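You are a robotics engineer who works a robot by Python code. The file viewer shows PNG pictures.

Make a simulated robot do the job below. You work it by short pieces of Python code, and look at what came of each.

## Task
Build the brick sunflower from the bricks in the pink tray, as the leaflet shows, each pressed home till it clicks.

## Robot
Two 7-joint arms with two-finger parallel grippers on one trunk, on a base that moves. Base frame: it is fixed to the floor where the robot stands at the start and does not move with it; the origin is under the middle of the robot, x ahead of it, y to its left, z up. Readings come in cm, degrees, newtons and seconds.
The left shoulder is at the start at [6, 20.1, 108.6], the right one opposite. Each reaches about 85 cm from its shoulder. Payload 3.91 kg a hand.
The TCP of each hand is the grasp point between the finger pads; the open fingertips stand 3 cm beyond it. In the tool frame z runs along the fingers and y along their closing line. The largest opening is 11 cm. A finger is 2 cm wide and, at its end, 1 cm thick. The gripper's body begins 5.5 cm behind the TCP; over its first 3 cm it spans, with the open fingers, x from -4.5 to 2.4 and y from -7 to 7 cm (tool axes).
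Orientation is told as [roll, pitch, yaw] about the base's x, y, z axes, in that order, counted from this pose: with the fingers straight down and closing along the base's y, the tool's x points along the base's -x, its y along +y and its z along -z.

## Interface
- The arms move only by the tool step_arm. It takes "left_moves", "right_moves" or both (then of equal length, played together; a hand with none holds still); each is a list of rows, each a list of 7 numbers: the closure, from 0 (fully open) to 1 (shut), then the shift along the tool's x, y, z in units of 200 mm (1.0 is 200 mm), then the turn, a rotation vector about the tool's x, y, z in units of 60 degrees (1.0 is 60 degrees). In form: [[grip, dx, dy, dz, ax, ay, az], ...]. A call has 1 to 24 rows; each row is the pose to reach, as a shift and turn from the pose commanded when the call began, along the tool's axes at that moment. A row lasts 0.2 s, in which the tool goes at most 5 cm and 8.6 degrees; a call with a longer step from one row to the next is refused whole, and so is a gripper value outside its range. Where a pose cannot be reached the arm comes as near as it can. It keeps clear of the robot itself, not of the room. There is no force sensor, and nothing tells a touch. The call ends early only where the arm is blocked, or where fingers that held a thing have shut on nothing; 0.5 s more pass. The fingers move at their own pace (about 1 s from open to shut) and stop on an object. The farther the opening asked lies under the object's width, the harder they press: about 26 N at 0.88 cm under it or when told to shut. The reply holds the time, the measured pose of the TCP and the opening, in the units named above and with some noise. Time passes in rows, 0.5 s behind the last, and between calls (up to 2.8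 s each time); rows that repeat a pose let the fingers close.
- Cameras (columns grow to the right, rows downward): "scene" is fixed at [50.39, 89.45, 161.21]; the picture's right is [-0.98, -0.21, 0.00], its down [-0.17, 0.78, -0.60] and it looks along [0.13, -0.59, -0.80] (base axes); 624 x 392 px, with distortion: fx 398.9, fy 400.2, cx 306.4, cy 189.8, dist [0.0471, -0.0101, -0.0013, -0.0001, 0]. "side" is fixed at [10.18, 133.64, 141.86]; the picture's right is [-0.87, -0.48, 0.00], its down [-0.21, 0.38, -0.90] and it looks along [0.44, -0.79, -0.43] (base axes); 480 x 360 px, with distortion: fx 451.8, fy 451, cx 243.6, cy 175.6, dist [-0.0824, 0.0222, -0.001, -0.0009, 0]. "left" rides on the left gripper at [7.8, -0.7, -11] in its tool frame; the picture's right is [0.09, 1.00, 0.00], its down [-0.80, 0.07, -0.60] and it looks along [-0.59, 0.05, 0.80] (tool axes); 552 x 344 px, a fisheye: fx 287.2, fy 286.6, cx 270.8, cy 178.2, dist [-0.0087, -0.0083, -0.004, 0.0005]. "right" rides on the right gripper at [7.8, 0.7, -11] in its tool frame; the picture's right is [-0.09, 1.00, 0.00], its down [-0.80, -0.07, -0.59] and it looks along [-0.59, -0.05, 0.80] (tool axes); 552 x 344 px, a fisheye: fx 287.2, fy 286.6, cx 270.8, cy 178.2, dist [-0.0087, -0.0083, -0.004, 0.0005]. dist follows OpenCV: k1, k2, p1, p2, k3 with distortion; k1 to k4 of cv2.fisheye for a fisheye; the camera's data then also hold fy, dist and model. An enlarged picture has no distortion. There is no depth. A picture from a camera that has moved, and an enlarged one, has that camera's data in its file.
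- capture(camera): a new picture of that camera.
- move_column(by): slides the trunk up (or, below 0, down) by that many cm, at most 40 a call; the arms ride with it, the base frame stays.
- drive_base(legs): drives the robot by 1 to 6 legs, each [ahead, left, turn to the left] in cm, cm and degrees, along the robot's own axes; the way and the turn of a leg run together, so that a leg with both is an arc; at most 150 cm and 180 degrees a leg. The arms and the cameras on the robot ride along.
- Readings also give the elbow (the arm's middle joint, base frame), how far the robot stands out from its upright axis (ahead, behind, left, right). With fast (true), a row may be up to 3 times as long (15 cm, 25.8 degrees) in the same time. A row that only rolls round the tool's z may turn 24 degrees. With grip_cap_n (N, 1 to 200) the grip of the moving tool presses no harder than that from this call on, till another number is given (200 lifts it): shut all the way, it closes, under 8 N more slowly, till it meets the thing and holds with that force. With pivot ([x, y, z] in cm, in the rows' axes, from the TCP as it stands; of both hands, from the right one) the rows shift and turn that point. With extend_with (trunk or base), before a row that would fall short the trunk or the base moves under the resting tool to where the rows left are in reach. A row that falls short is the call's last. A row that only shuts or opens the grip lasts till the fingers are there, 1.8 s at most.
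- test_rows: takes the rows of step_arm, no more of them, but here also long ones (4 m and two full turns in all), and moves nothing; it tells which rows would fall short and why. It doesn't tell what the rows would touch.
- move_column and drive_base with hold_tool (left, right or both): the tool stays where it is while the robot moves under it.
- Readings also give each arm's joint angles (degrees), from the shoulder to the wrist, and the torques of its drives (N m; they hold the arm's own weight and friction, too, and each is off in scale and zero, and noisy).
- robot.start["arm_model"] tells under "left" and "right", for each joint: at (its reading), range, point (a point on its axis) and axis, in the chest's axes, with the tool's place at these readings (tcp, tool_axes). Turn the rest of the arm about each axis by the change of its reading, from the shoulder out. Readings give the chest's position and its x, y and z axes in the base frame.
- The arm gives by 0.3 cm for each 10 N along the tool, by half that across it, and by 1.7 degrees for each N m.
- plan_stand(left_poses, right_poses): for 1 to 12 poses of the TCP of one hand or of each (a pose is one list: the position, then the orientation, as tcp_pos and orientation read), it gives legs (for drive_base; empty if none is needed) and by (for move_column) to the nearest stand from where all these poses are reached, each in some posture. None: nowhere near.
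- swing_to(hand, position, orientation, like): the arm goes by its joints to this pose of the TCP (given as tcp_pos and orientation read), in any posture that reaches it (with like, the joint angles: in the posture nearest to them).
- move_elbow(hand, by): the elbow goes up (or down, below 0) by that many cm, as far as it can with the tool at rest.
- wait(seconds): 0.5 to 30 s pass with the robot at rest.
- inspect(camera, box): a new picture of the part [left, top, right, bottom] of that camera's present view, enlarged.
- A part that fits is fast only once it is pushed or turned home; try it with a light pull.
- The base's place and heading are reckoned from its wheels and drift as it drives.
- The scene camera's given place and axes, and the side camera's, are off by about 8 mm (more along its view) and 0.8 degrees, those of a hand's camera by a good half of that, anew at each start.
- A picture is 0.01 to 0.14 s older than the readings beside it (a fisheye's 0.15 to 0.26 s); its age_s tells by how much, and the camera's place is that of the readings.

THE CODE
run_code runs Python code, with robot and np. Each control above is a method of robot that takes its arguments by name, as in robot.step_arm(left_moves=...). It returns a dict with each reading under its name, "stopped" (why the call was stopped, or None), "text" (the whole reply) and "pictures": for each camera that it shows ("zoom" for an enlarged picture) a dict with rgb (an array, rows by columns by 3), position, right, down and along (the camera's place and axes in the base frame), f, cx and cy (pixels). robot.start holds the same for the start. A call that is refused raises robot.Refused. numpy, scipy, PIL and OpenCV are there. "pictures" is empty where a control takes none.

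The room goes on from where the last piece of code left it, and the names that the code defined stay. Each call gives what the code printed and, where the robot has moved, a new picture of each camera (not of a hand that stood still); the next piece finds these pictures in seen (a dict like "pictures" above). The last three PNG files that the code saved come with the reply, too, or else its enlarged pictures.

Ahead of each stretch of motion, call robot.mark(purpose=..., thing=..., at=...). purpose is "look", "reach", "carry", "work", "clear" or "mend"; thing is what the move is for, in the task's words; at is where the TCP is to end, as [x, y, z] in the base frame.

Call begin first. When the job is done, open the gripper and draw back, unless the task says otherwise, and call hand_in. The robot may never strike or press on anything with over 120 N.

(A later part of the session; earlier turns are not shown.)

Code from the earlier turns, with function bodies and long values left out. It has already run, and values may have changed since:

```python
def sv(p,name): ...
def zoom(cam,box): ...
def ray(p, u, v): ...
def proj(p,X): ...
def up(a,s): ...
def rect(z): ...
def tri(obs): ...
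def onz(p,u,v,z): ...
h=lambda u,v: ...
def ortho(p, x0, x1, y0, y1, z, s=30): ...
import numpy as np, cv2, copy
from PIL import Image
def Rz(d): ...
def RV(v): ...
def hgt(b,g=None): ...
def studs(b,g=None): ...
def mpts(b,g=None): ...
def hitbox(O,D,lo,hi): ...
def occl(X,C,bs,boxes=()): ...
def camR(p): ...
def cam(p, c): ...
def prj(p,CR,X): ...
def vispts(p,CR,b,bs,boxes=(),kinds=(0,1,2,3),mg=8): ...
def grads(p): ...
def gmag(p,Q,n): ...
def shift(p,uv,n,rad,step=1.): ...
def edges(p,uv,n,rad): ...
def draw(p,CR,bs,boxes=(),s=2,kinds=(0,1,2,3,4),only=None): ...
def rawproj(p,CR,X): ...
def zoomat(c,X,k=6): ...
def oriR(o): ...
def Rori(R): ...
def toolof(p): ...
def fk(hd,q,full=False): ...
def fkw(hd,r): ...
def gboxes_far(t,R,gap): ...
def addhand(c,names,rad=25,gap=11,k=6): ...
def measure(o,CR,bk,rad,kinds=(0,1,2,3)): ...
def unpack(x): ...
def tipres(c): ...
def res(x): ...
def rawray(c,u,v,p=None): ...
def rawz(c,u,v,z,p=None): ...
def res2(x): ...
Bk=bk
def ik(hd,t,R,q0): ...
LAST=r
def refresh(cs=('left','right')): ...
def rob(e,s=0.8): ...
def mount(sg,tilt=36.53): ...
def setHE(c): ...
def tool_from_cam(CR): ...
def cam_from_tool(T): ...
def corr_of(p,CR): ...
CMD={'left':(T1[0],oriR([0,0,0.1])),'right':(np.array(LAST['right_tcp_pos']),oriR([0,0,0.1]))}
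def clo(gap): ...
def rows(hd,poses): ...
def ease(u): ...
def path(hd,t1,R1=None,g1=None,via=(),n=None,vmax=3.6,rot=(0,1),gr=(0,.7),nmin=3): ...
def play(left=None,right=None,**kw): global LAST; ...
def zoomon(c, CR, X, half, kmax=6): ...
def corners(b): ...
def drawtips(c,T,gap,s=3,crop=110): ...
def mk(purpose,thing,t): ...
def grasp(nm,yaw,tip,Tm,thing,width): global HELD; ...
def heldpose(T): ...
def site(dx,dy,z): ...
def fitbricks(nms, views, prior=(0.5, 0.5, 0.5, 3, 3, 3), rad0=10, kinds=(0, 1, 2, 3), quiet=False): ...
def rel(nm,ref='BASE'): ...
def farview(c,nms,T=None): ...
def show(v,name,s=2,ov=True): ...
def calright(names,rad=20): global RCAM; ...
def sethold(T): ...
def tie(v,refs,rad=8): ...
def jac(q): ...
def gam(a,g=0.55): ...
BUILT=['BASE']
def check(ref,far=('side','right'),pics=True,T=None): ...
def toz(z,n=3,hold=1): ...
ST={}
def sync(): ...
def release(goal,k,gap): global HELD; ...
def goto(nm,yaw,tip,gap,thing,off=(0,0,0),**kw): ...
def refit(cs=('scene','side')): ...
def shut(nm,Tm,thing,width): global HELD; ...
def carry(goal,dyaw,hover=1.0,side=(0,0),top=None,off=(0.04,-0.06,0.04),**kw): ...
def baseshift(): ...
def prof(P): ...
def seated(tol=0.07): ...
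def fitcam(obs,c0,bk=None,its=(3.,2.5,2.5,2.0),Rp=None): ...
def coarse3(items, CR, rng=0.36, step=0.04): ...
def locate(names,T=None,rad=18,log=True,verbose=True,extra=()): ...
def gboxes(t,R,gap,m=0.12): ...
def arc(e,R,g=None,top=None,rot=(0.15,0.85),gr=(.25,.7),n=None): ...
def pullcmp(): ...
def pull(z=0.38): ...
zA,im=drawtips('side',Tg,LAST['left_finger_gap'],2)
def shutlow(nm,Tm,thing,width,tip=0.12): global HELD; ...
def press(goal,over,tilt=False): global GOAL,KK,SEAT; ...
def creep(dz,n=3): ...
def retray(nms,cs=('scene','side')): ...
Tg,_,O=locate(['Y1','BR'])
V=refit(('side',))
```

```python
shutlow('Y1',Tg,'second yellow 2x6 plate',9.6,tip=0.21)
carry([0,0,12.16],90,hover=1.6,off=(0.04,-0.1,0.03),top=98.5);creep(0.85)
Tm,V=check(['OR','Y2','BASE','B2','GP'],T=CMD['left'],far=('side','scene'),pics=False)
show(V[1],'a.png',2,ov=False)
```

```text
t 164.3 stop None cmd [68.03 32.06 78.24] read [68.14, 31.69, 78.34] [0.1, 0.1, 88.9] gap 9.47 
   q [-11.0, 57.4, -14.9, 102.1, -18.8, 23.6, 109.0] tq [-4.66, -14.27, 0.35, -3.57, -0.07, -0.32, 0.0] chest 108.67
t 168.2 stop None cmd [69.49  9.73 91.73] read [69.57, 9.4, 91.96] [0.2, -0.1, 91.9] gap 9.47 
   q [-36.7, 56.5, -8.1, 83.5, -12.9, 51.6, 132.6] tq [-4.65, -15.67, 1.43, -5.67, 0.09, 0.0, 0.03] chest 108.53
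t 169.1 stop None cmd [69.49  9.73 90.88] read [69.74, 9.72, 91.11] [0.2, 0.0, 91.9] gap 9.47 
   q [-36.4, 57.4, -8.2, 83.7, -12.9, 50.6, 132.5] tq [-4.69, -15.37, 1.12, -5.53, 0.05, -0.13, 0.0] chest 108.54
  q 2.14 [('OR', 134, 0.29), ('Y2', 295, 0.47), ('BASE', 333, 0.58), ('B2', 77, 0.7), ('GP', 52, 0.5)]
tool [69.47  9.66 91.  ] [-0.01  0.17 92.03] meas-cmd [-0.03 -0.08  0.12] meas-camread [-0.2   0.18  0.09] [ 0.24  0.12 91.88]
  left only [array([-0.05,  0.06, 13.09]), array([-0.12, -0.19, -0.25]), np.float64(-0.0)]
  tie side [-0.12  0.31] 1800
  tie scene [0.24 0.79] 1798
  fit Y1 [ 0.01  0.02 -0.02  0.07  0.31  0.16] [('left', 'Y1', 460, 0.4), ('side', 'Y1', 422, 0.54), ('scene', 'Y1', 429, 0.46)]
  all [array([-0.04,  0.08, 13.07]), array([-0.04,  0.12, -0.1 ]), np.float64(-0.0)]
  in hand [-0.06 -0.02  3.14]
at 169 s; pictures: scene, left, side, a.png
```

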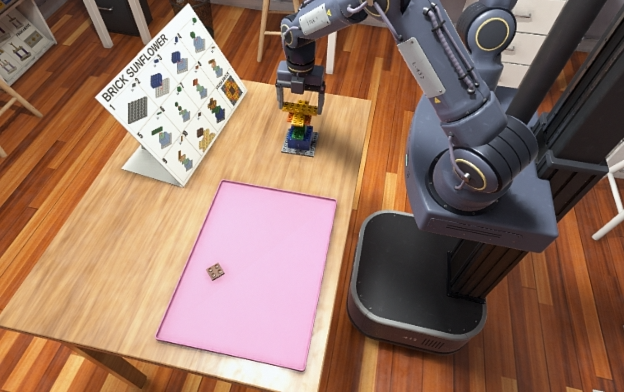

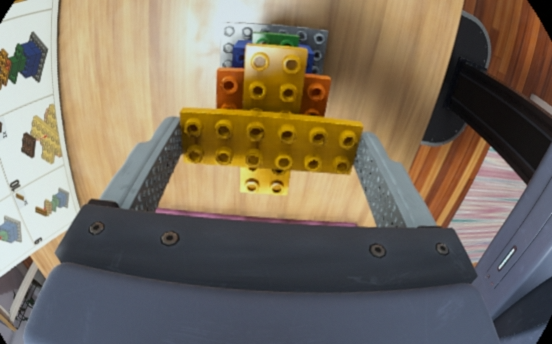

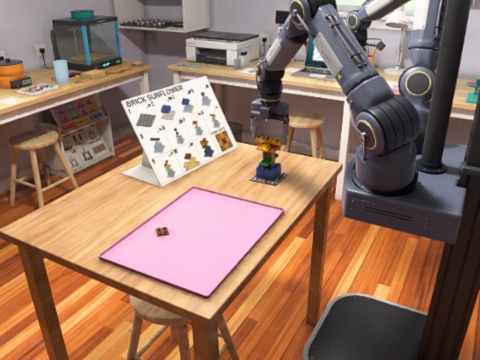

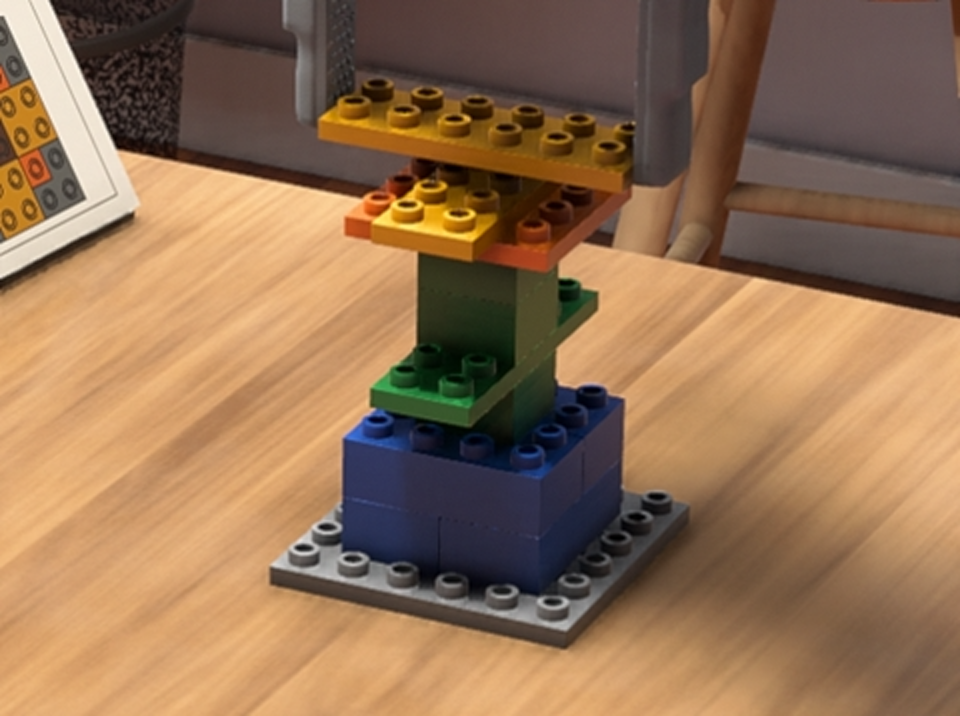

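```python
press([0,0,12.16],1.0)
Tm,V=check(['OR','Y2','BASE','B2','GP'],far=('side','scene'),pics=False);seated()
retray(['BR'])
pull(0.35)
release(GOAL,KK,11)
goto('BR',Bk['BR']['yaw']+90,0.45,4.6,'brown 2x2 plate',off=(-0.1,0.06,0.02),top=CMD['left'][0][2]+6.5)
Tg,_,O=locate(['BR'])
V=refit(('side',))
zA,im=drawtips('side',Tg,LAST['left_finger_gap'],2.5);Image.fromarray(im).save('a.png')
```

```text
t 171.0 stop None cmd [69.54  9.65 88.97] read [69.69, 9.39, 90.45] [0.0, 0.1, 92.3] gap 9.53 
   q [-36.5, 58.6, -8.5, 83.1, -12.6, 50.0, 132.9] tq [-1.6, -3.45, 0.34, -0.45, 0.12, -1.37, -0.02] chest 108.52
  q 2.19 [('OR', 155, 0.37), ('Y2', 323, 0.47), ('BASE', 346, 0.53), ('B2', 71, 0.64), ('GP', 55, 0.55)]
tool [69.47  9.51 90.41] [ 0.    0.27 92.56] meas-cmd [-0.07 -0.14  1.44] meas-camread [-0.1   0.22  0.03] [ 0.17  0.15 92.39]
  left only [array([-0.05, -0.08, 12.54]), array([0.47, 0.2 , 0.3 ]), np.float64(0.0)]
  tie side [ 0.01 -0.04] 1746
  tie scene [0.18 0.73] 1782
  fit Y1 [ 0.01 -0.02  0.03 -0.14  0.15  0.07] [('left', 'Y1', 466, 0.39), ('side', 'Y1', 425, 0.4), ('scene', 'Y1', 438, 0.31)]
  all [array([-0.05, -0.1 , 12.57]), array([0.34, 0.35, 0.38]), np.float64(0.0)]
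  in hand [-0.04 -0.02  3.05]
Traceback (most recent call last):
  File "code57", line 3, in <module>
    Tm,V=check(['OR','Y2','BASE','B2','GP'],far=('side','scene'),pics=False);seated()
                                                                             ~~~~~~^^
  File "code30", line 3, in seated
    t,rv,k=rel(HELD['b']);assert np.abs(t-GOAL).max()<tol and np.abs(rv).max()<1.2,('not seated',t,rv)
                                 ^^^^^^^^^^^^^^^^^^^^^^^^^^^^^^^^^^^^^^^^^^^^^^^^^
AssertionError: ('not seated', array([-0.04605843, -0.09679741, 12.57383329]), array([0.34232021, 0.35036285, 0.37579743]))
at 171 s; pictures: scene, left, side, 619_zoom.png, 620_zoom.png, 621_zoom.png
```

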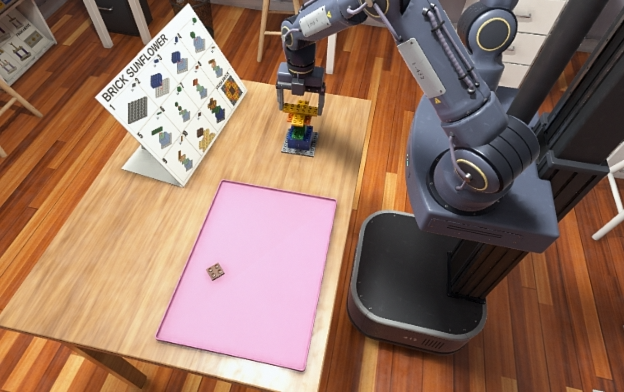

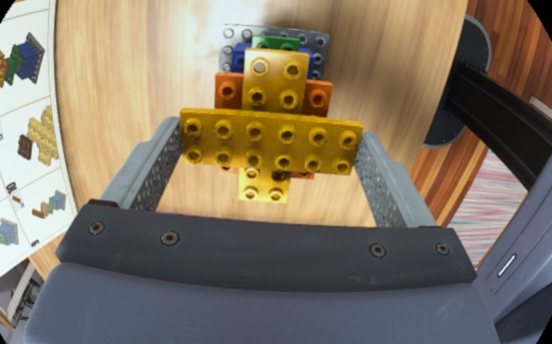

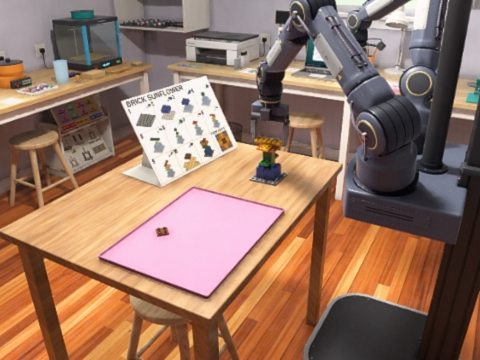

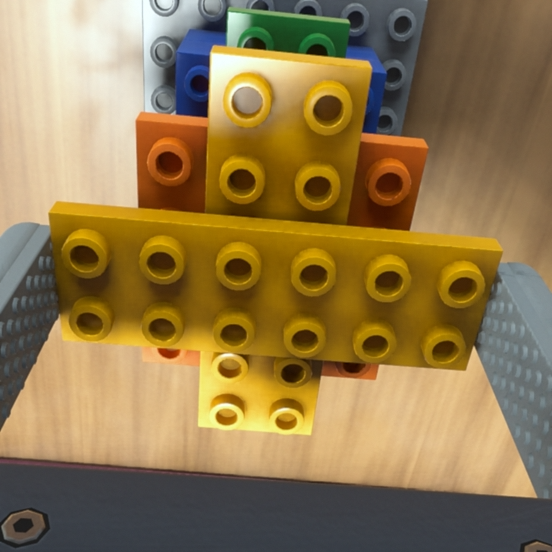

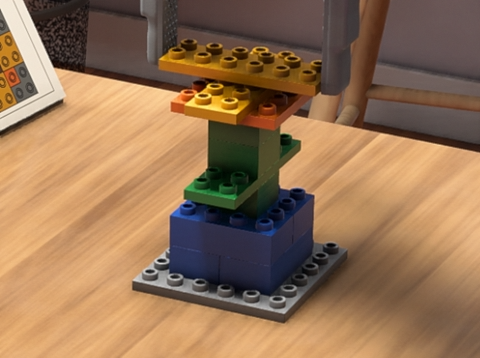

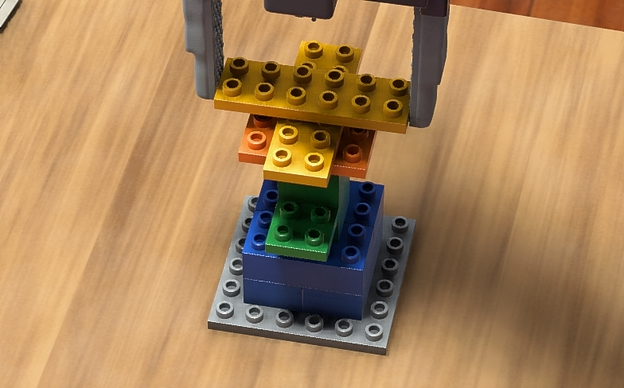

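```python
e=SEAT+[0.04,0.08,0.66];mk('mend','second yellow 2x6 plate',e)
t0,R=CMD['left']
play([(SEAT+[0,0,-0.3],R,1.),(SEAT+[0,0,0.4],R,1.),(SEAT+[0.02,0.04,0.66],R,1.),(e,R,1.),(e,R,1.)])
Tm,V=check(['OR','Y2','BASE','B2','GP'],far=('side','scene'),pics=False);show(V[1],'a.png',1,ov=False)
```

```text
t 172.1 stop None cmd [69.58  9.73 90.63] read [69.81, 9.42, 90.76] [0.3, 0.0, 92.4] gap 9.46 
   q [-36.7, 57.8, -8.6, 83.5, -12.5, 50.4, 132.7] tq [-4.8, -15.09, 1.17, -5.8, 0.11, 0.04, -0.03] chest 108.58
  q 2.19 [('OR', 133, 0.28), ('Y2', 304, 0.49), ('BASE', 337, 0.56), ('B2', 72, 0.59), ('GP', 56, 0.47)]
tool [69.51  9.61 90.69] [ 0.01  0.1  92.48] meas-cmd [-0.07 -0.13  0.06] meas-camread [-0.26  0.21 -0.12] [ 0.17 -0.02 92.42]
  left only [array([-0.01,  0.04, 12.89]), array([0.69, 0.28, 0.23]), np.float64(0.0)]
  tie side [-0.08 -0.08] 1761
  tie scene [-0.01  0.58] 1788
  fit Y1 [ 0.01 -0.01  0.02 -0.16  0.19  0.1 ] [('left', 'Y1', 463, 0.4), ('side', 'Y1', 420, 0.46), ('scene', 'Y1', 436, 0.34)]
  all [array([-0.01,  0.02, 12.91]), array([0.54, 0.48, 0.33]), np.float64(0.0)]
  in hand [-0.05 -0.02  2.98]
at 172 s; pictures: scene, left, side, a.png
```

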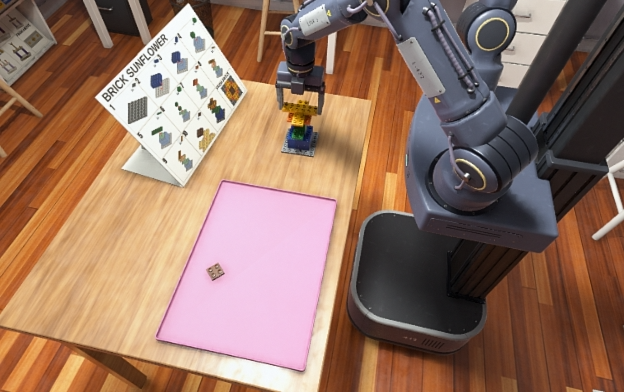

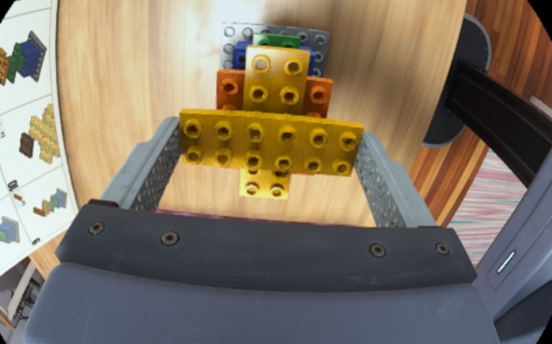

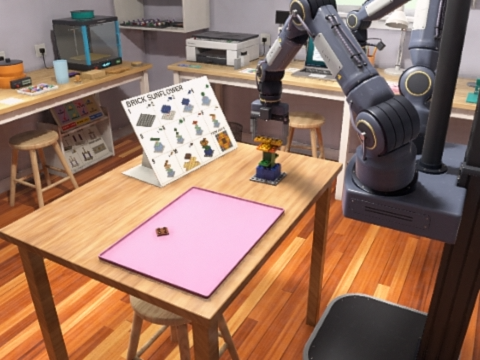

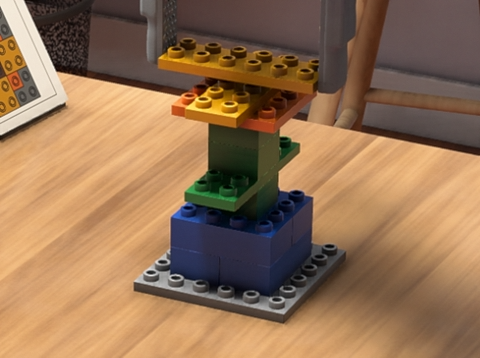

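```python
press([0,0.02,12.16],1.0);GOAL=[0,0,12.16]
Tm,V=check(['OR','Y2','BASE','B2','GP'],far=('side','scene'),pics=False);seated()
retray(['BR'])
pull(0.35)
release(GOAL,KK,11)
goto('BR',Bk['BR']['yaw']+90,0.45,4.6,'brown 2x2 plate',off=(-0.1,0.06,0.02),top=CMD['left'][0][2]+6.5)
Tg,_,O=locate(['BR'])
V=refit(('side',))
zA,im=drawtips('side',Tg,LAST['left_finger_gap'],2.5);Image.fromarray(im).save('a.png')
```

```text
t 174.0 stop None cmd [69.58  9.73 88.88] read [69.81, 9.41, 90.12] [0.2, 0.2, 92.0] gap 9.46 
   q [-36.2, 58.9, -8.6, 83.2, -12.5, 49.4, 132.1] tq [-1.48, -6.67, 0.26, -1.12, 0.08, -0.77, -0.06] chest 108.53
  q 2.11 [('OR', 167, 0.31), ('Y2', 326, 0.48), ('BASE', 347, 0.65), ('B2', 72, 0.56), ('GP', 55, 0.43)]
tool [69.53  9.59 89.93] [-0.11  0.5  92.23] meas-cmd [-0.06 -0.14  1.06] meas-camread [-0.21  0.27 -0.12] [ 0.09  0.3  92.07]
  left only [array([ 0.01,  0.  , 12.14]), array([0.17, 0.24, 0.01]), np.float64(0.0)]
  tie side [-1.21 -0.11] 1730
  tie scene [-1.07  0.61] 1806
  fit Y1 [ 0.01 -0.02  0.03 -0.16  0.04  0.01] [('left', 'Y1', 460, 0.4), ('side', 'Y1', 421, 0.41), ('scene', 'Y1', 441, 0.31)]
  all [array([ 0.02, -0.02, 12.17]), array([0.01, 0.29, 0.01]), np.float64(0.0)]
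  in hand [-0.04 -0.02  2.97]
  fit BR [ 0.    0.01 -0.   -0.   -0.   -0.07] [('scene', 'BR', 196, 0.28), ('side', 'BR', 185, 0.3)]
BR [79.12 54.66 75.22] -42.69 moved [-0.02 -0.01 -0.  ]
  tie side [-1.22  0.46] 518
  tie side [-1.76 -0.16] 413
t 175.1 stop None cmd [69.58  9.73 90.23] read [69.81, 9.32, 90.3] [0.4, -0.1, 91.9] gap 9.46 
   q [-36.6, 58.4, -8.8, 83.3, -12.4, 50.0, 132.2] tq [-5.45, -16.23, 1.02, -5.38, 0.13, 0.02, 0.02] chest 108.44
  tie side [-0.75 -3.3 ] 518
  tie side [-1.18 -4.7 ] 416
plate, part rose [0.24 0.28]
t 176.1 stop None cmd [69.58  9.73 89.82] read [69.63, 9.45, 89.82] [0.4, -0.1, 91.9] gap 10.96 
   q [-36.5, 58.8, -8.9, 83.6, -12.4, 49.3, 132.2] tq [-4.61, -15.52, 1.04, -5.59, 0.09, 0.03, -0.04] chest 108.45
t 181.6 stop None cmd [79.22 54.6  78.65] read [79.45, 54.29, 78.77] [-0.1, 0.2, 47.2] gap 4.69 
   q [22.0, 61.7, -1.5, 63.8, -22.8, 48.8, 38.9] tq [-6.11, -18.63, 1.5, -4.8, 0.04, -0.1, 0.04] chest 108.71
  q 3.12 [('BR', 172, 0.38)]
tool [79.16 54.69 78.64] [-0.03  0.12 47.4 ] meas-cmd [-0.07  0.09 -0.01] meas-camread [-0.2   0.4  -0.04] [-0.03  0.12 47.29]
  fit BASE [ 0.06  0.04  0.    0.    0.   -0.18] [('side', 'BASE', 506, 0.44), ('side', 'B1', 26, 0.91), ('side', 'B3', 60, 0.46), ('side', 'B4', 236, 0.47), ('side', 'B2', 103, 0.33), ('side', 'G1', 32, 0.27), ('side', 'GP', 218, 0.46), ('side', 'G3', 39, 0.21), ('side', 'G2', 10, 0.05), ('side', 'OR', 120, 0.52), ('side', 'Y2', 293, 0.54), ('side', 'Y1', 480, 0.51)]
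base [69.59  9.68 74.79] 2.09
side [[527.0, 385.3], [568.2, 523.8], [635.6, 366.7], [680.3, 503.9]]
at 182 s; pictures: scene, left, side, pull.png, a.png
```

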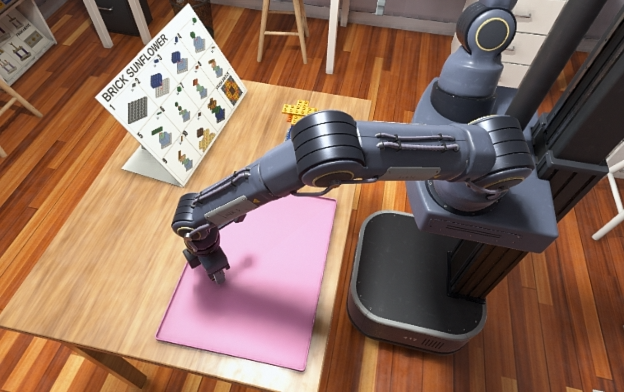

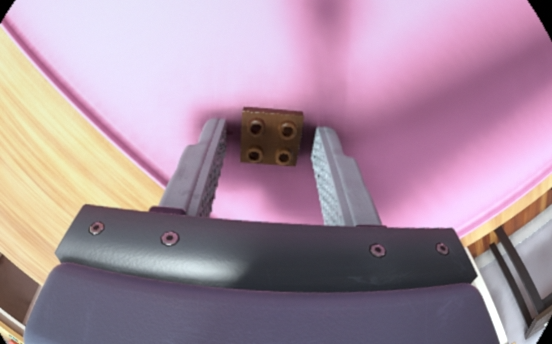

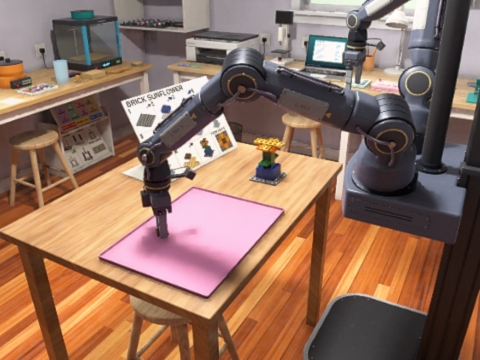

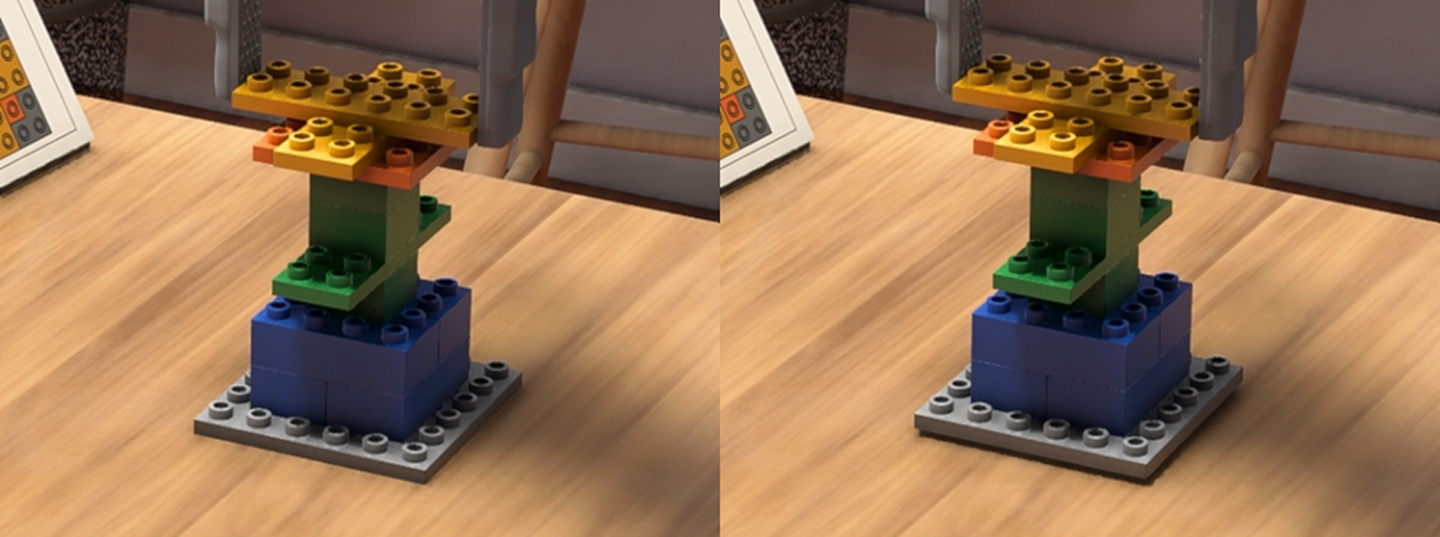

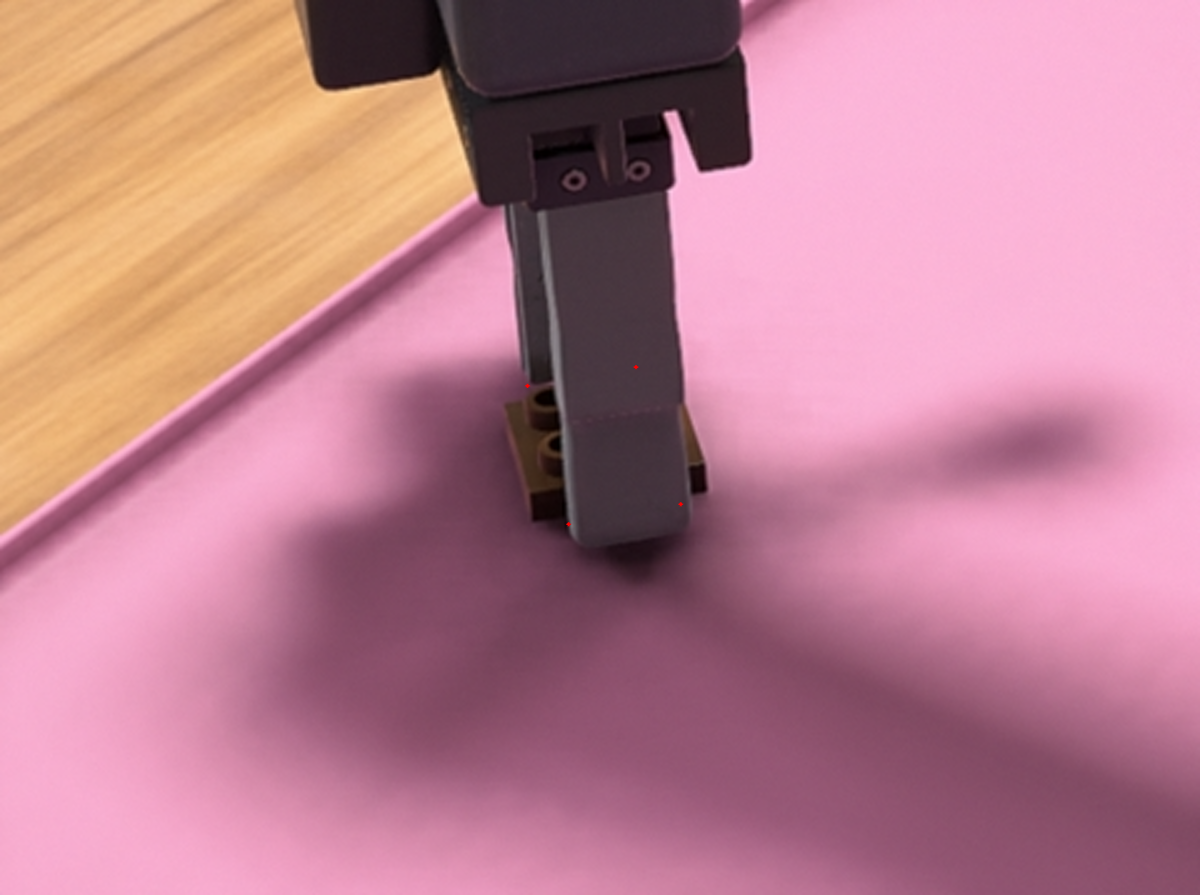

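```python
shutlow('BR',Tg,'brown 2x2 plate',3.2,tip=0.17)
carry([0,0,12.8],0,hover=1.5,off=(0.02,-0.08,0.03),top=98.5)
Tm,V=check(['Y1','OR','Y2','BASE'],T=CMD['left'],far=('side',),pics=False)
t,rv,k=rel('BR');d=Bk['BASE']['R']@(np.array([0,0,12.8+0.7])-t);assert np.linalg.norm(d[:2])<0.35 and -1.15<d[2]<-0.5,d
t0,R=CMD['left'];play([(t0+d*[1,1,f],R,1.) for f in (0.45,0.8,1.0)])
Tm,V=check(['Y1','OR','Y2','BASE'],T=CMD['left'],far=('side',),pics=False)
show(V[1],'a.png',2,ov=False);show(V[0],'b.png',1.5)
```

```text
t 182.7 stop None cmd [79.19 54.57 78.4 ] read [79.51, 54.28, 78.5] [-0.1, 0.2, 47.2] gap 3.1 
   q [22.0, 61.9, -1.6, 64.0, -22.8, 48.5, 39.0] tq [-5.5, -17.41, 1.67, -4.38, 0.13, 0.07, 0.0] chest 108.72
t 188.4 stop None cmd [69.57  9.76 92.23] read [69.69, 9.41, 92.37] [-0.1, -0.1, 2.1] gap 3.1 
   q [-25.1, 56.2, 10.3, 83.7, -31.4, 55.8, 55.0] tq [-5.02, -15.62, 3.01, -4.78, 0.15, 0.01, 0.01] chest 108.73
  q 2.22 [('Y1', 282, 0.55), ('OR', 95, 0.42), ('Y2', 213, 0.38), ('BASE', 373, 0.4)]
tool [69.53  9.68 92.2 ] [-0.28 -0.19  2.14] meas-cmd [-0.04 -0.07 -0.03] meas-camread [-0.11  0.21 -0.18] [-0.1  -0.07  1.98]
  left only [array([ 0.07, -0.01, 14.26]), array([-0.2 , -0.38,  0.51]), np.float64(-90.0)]
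  tie side [ 0.05 -0.28] 2080
  fit BR [-0.01 -0.    0.01 -0.    0.09  0.01] [('left', 'BR', 159, 0.34), ('side', 'BR', 57, 0.8)]
  all [array([ 0.06, -0.01, 14.27]), array([-0.2 , -0.3 ,  0.52]), np.float64(-90.0)]
  in hand [-0.11 -0.    3.14]
t 189.3 stop None cmd [69.51  9.76 91.46] read [69.71, 9.4, 91.49] [0.0, -0.1, 2.1] gap 3.1 
   q [-25.0, 57.1, 10.0, 83.8, -31.7, 54.9, 55.2] tq [-4.72, -15.3, 2.76, -5.33, 0.08, -0.13, -0.02] chest 108.73
  q 2.14 [('Y1', 304, 0.55), ('OR', 91, 0.42), ('Y2', 171, 0.38), ('BASE', 382, 0.42)]
tool [69.44  9.72 91.55] [-0.23 -0.18  2.18] meas-cmd [-0.06 -0.05  0.09] meas-camread [-0.18  0.21  0.14] [-0.02 -0.01  2.04]
  left only [array([-0.01,  0.03, 13.61]), array([-0.11, -0.35,  0.58]), np.float64(-90.0)]
  tie side [ 0.01 -0.07] 1996
  fit BR [ 0.01  0.   -0.01  0.03 -0.09  0.  ] [('left', 'BR', 158, 0.3), ('side', 'BR', 45, 0.59)]
  all [array([-0.01,  0.03, 13.6 ]), array([-0.09, -0.44,  0.59]), np.float64(-90.0)]
  in hand [-0.13 -0.    3.16]
at 189 s; pictures: scene, left, side, a.png, b.png
```

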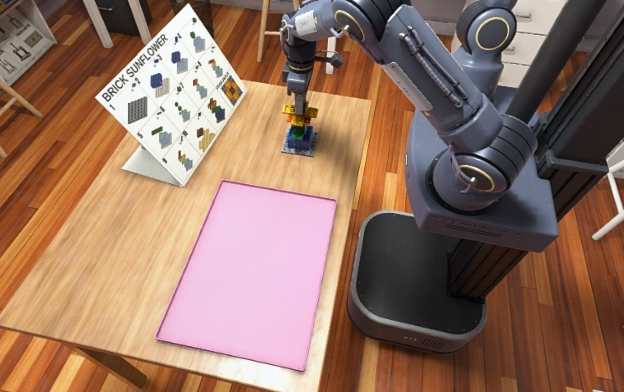

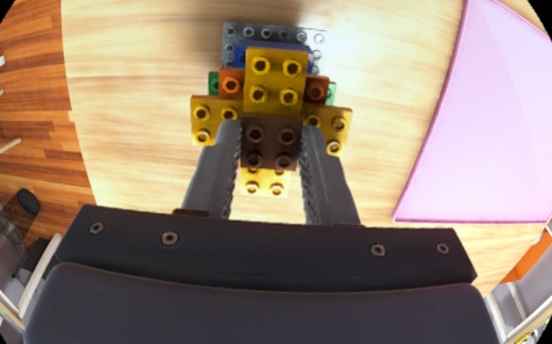

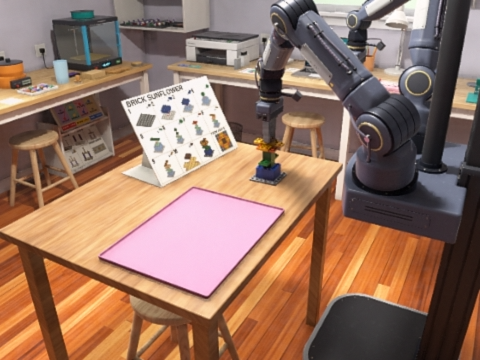

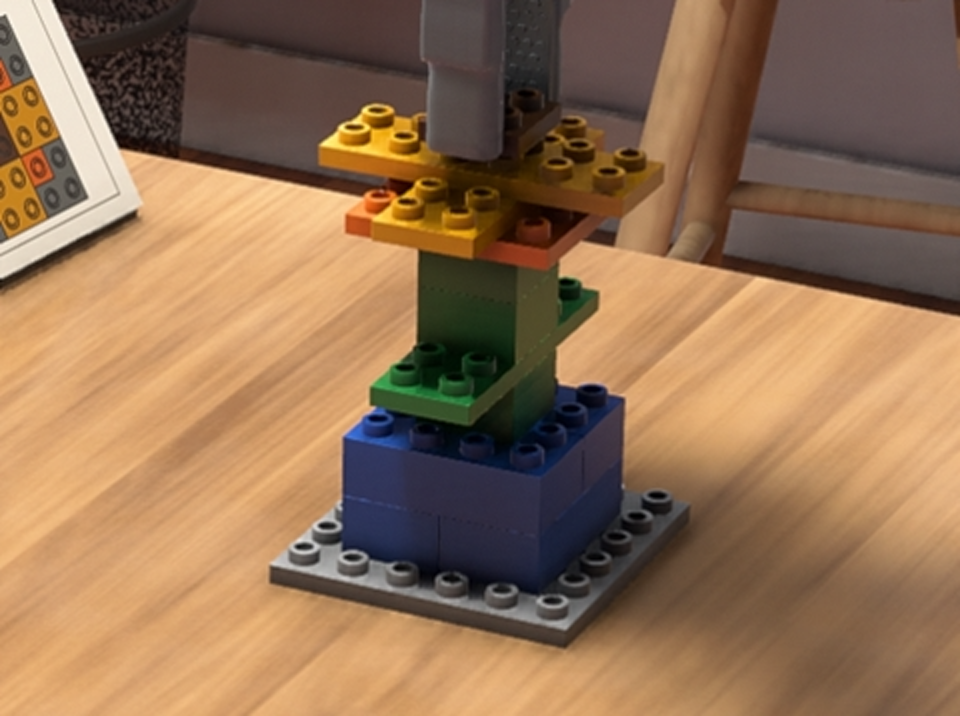

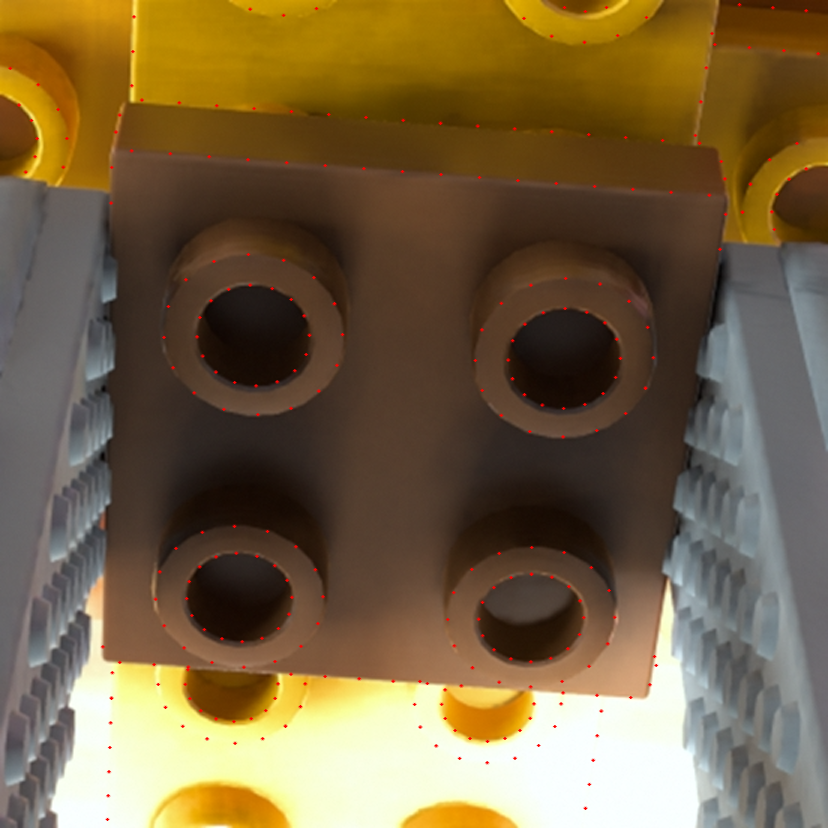

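```python
press([0,0.015,12.8],1.0);GOAL=[0,0,12.8]
Tm,V=check(['Y1','OR','Y2','BASE'],far=('side',),pics=False);show(V[0],'a.png',1.5,ov=False);seated()
pull(0.35)
```

```text
t 191.0 stop None cmd [69.51  9.75 89.66] read [69.62, 9.47, 90.93] [0.1, -0.3, 1.4] gap 3.1 
   q [-25.0, 58.2, 9.6, 83.4, -32.0, 54.2, 54.9] tq [-2.8, -5.96, 0.56, -1.1, 0.06, -1.19, 0.02] chest 108.66
  q 2.08 [('Y1', 328, 0.39), ('OR', 95, 0.47), ('Y2', 142, 0.38), ('BASE', 384, 0.4)]
tool [69.45  9.67 90.75] [-0.07 -0.22  1.81] meas-cmd [-0.06 -0.08  1.09] meas-camread [-0.21  0.28 -0.1 ] [ 0.14 -0.23  1.52]
  left only [array([-0.01, -0.01, 12.81]), array([0.27, 0.19, 0.12]), np.float64(-90.0)]
  tie side [-0.55  0.01] 1899
  fit BR [-0.   -0.    0.   -0.01  0.04 -0.  ] [('left', 'BR', 158, 0.31), ('side', 'BR', 54, 0.55)]
  all [array([-0.01, -0.01, 12.82]), array([0.26, 0.24, 0.12]), np.float64(-90.0)]
  in hand [-0.11 -0.    3.14]
  tie side [-0.44  0.42] 518
  tie side [-0.9  -0.67] 59
t 192.1 stop None cmd [69.51  9.75 91.01] read [69.59, 9.43, 91.02] [0.1, 0.0, 1.4] gap 3.1 
   q [-24.2, 57.7, 11.0, 83.8, -33.0, 54.8, 55.5] tq [-5.39, -16.41, 3.03, -5.03, 0.07, -0.13, 0.05] chest 108.58
  tie side [ 0.79 -2.37] 518
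  tie side [-0.65 -3.76] 66
plate, part rose [0.17 0.19]
at 192 s; pictures: scene, left, side, a.png, pull.png
```

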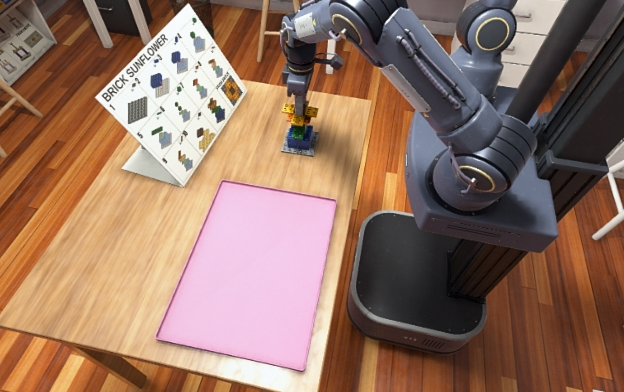

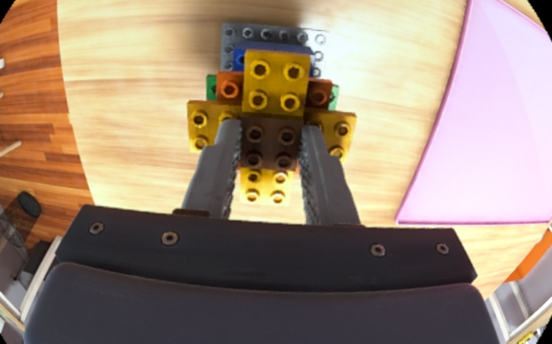

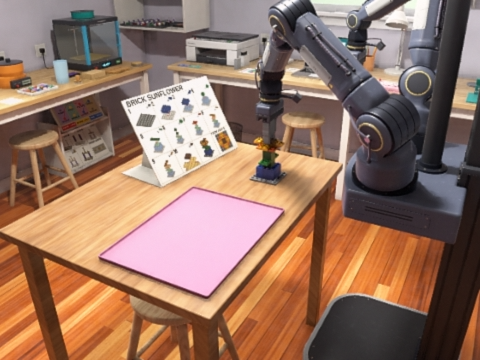

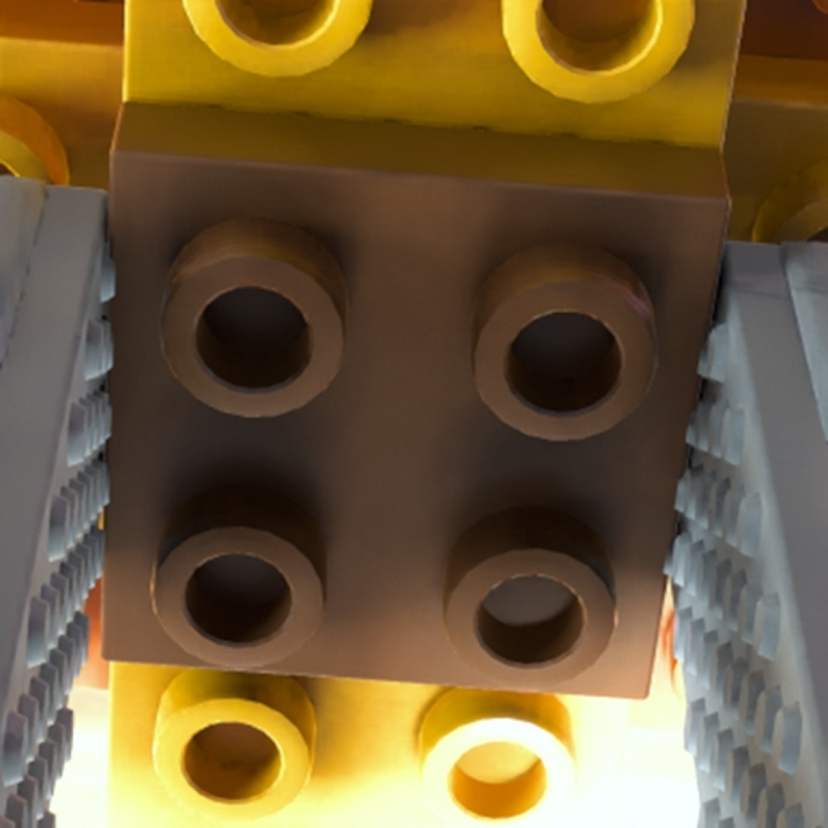

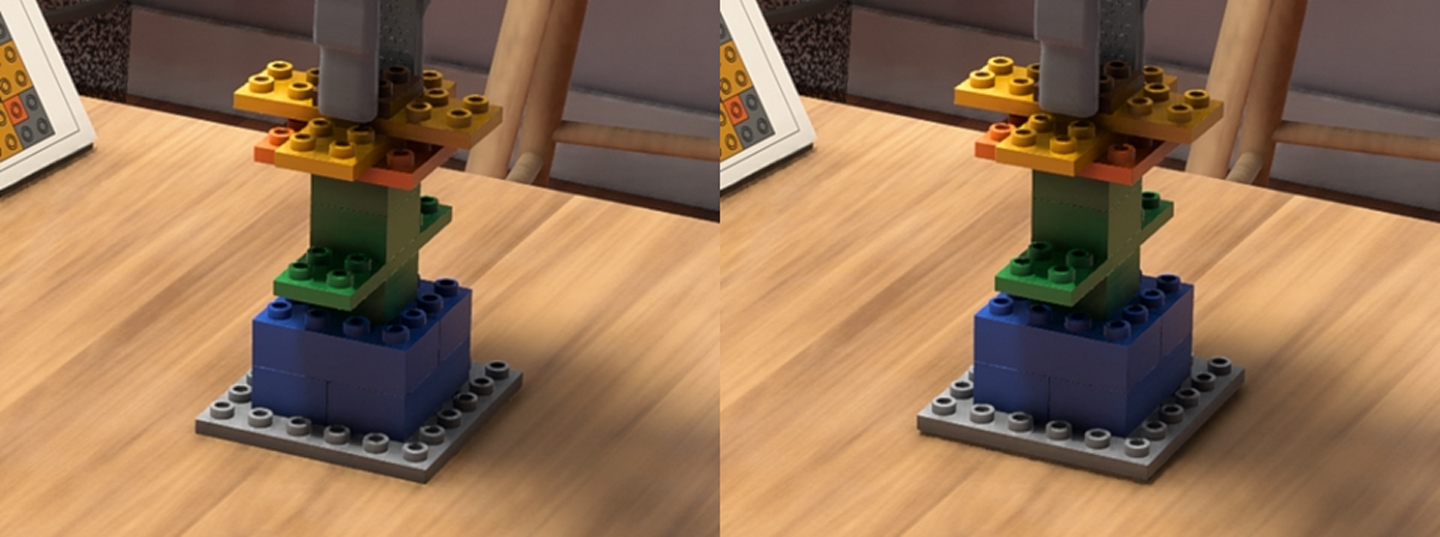

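```python
release(GOAL,KK,5.5)
t0=CMD['left'][0];e=np.array([54,22,106.]);mk('clear','brick sunflower',e)
play(path('left',e,None,0.,via=[t0+[0,0,8],t0+[0,0,14]],gr=(0.15,0.7)))
V=refit(('side',))
for k in BUILT[1:]:
    w=tie(V[0],[k],3)
    print(k,ST[k])
show(V[0],'a.png',2.5,ov=False)
vs=farview('scene',BUILT);show(vs,'b.png',2,ov=False)
vr=farview('right',BUILT);Image.fromarray(up(vr[0]['rgb'][::-1,::-1].copy(),1.8)).save('c.png')
print(LAST['text'])
```

```text
t 193.2 stop None cmd [69.51  9.75 90.6 ] read [69.64, 9.59, 90.82] [0.1, 0.0, 1.6] gap 5.49 
   q [-24.1, 58.0, 10.8, 83.9, -33.1, 54.4, 55.5] tq [-5.17, -15.7, 2.99, -4.85, 0.07, -0.02, 0.01] chest 108.59
t 196.2 stop None cmd [ 54.  22. 106.] read [54.05, 21.79, 106.23] [-0.1, -0.1, 1.3] gap 10.93 
   q [-21.9, 13.9, 15.9, 117.2, -21.9, 63.7, 51.5] tq [-1.93, -6.25, 1.81, -6.13, 0.12, 0.06, -0.05] chest 108.61
  fit BASE [ 0.04 -0.03  0.    0.    0.   -0.19] [('side', 'BASE', 506, 0.46), ('side', 'B1', 25, 0.85), ('side', 'B3', 58, 0.58), ('side', 'B4', 234, 0.46), ('side', 'B2', 103, 0.35), ('side', 'G1', 32, 0.41), ('side', 'GP', 221, 0.4), ('side', 'G3', 36, 0.14), ('side', 'G2', 11, 0.06), ('side', 'OR', 119, 0.61), ('side', 'Y2', 237, 0.53), ('side', 'Y1', 343, 0.58), ('side', 'BR', 178, 0.55)]
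base [69.63  9.65 74.79] 1.9
  tie side [-0.42 -1.09] 32
B1 (array([1.6 , 0.  , 0.64]), 90)
  tie side [ 0.89 -0.31] 72
B3 (array([-1.6 ,  0.  ,  0.64]), np.float64(-90.0))
  tie side [0.24 0.19] 243
B4 (array([0.  , 1.6 , 2.56]), np.float64(0.0))
  tie side [0.16 0.23] 108
B2 (array([ 0.  , -1.6 ,  2.56]), np.float64(-0.0))
  tie side [-0.04  0.66] 33
G1 (array([0.  , 0.  , 4.48]), np.float64(-0.0))
  tie side [-0.2   0.22] 238
GP (array([0. , 0. , 6.4]), np.float64(90.0))
  tie side [ 0.05 -1.19] 56
G3 (array([0.  , 0.  , 7.04]), np.float64(0.0))
  tie side [-0.92 32.57] 11
G2 (array([0.  , 0.  , 8.96]), np.float64(-0.0))
  tie side [-0.28 -0.86] 125
OR (array([ 0.  ,  0.  , 10.88]), np.float64(-0.0))
  tie side [-0.56 -0.46] 237
Y2 (array([ 0.  ,  0.  , 11.52]), np.float64(-90.0))
  tie side [-0.56 -0.57] 343
Y1 (array([ 0.  ,  0.  , 12.16]), np.float64(0.0))
  tie side [-0.81 -0.34] 183
BR (array([ 0. ,  0. , 12.8]), np.float64(-90.0))
time_s: 196.2
left_tcp_pos: [54.05, 21.79, 106.23]
left_orientation: [-0.1, -0.1, 1.3]
left_finger_gap: 10.93
left_joint angles: [-21.9, 13.9, 15.9, 117.2, -21.9, 63.7, 51.5]
left_joint torques: [-1.93, -6.25, 1.81, -6.13, 0.12, 0.06, -0.05]
left_elbow: [36.03, 43.42, 140.55]
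right_tcp_pos: [53.73, -26.92, 102.92]
right_orientation: [0.0, 0.1, 0.0]
right_finger_gap: 11.01
right_joint angles: [-7.0, 1.9, -38.7, 111.8, -18.9, 57.5, -22.6]
right_joint torques: [-3.3, -3.63, 2.03, -5.58, 0.01, 0.09, 0.0]
right_elbow: [29.47, -16.71, 140.21]
left joints allow a turn about the tool's z of: [270.0, -130.0]
trunk travel left (down, up): [-53.0, 6.0]
robot x, y, heading: [22.18, 14.81, 0.2]
stands out: [37.0, 28.7, 35.8, 48.8]
chest position: [22.49, 14.78, 108.61]
chest axes: [[1.0, -0.0008, -0.001], [0.0008, 1.0, 0.0006], [0.001, -0.0006, 1.0]]
at 196 s; pictures: scene, left, side, a.png, b.png, c.png
```

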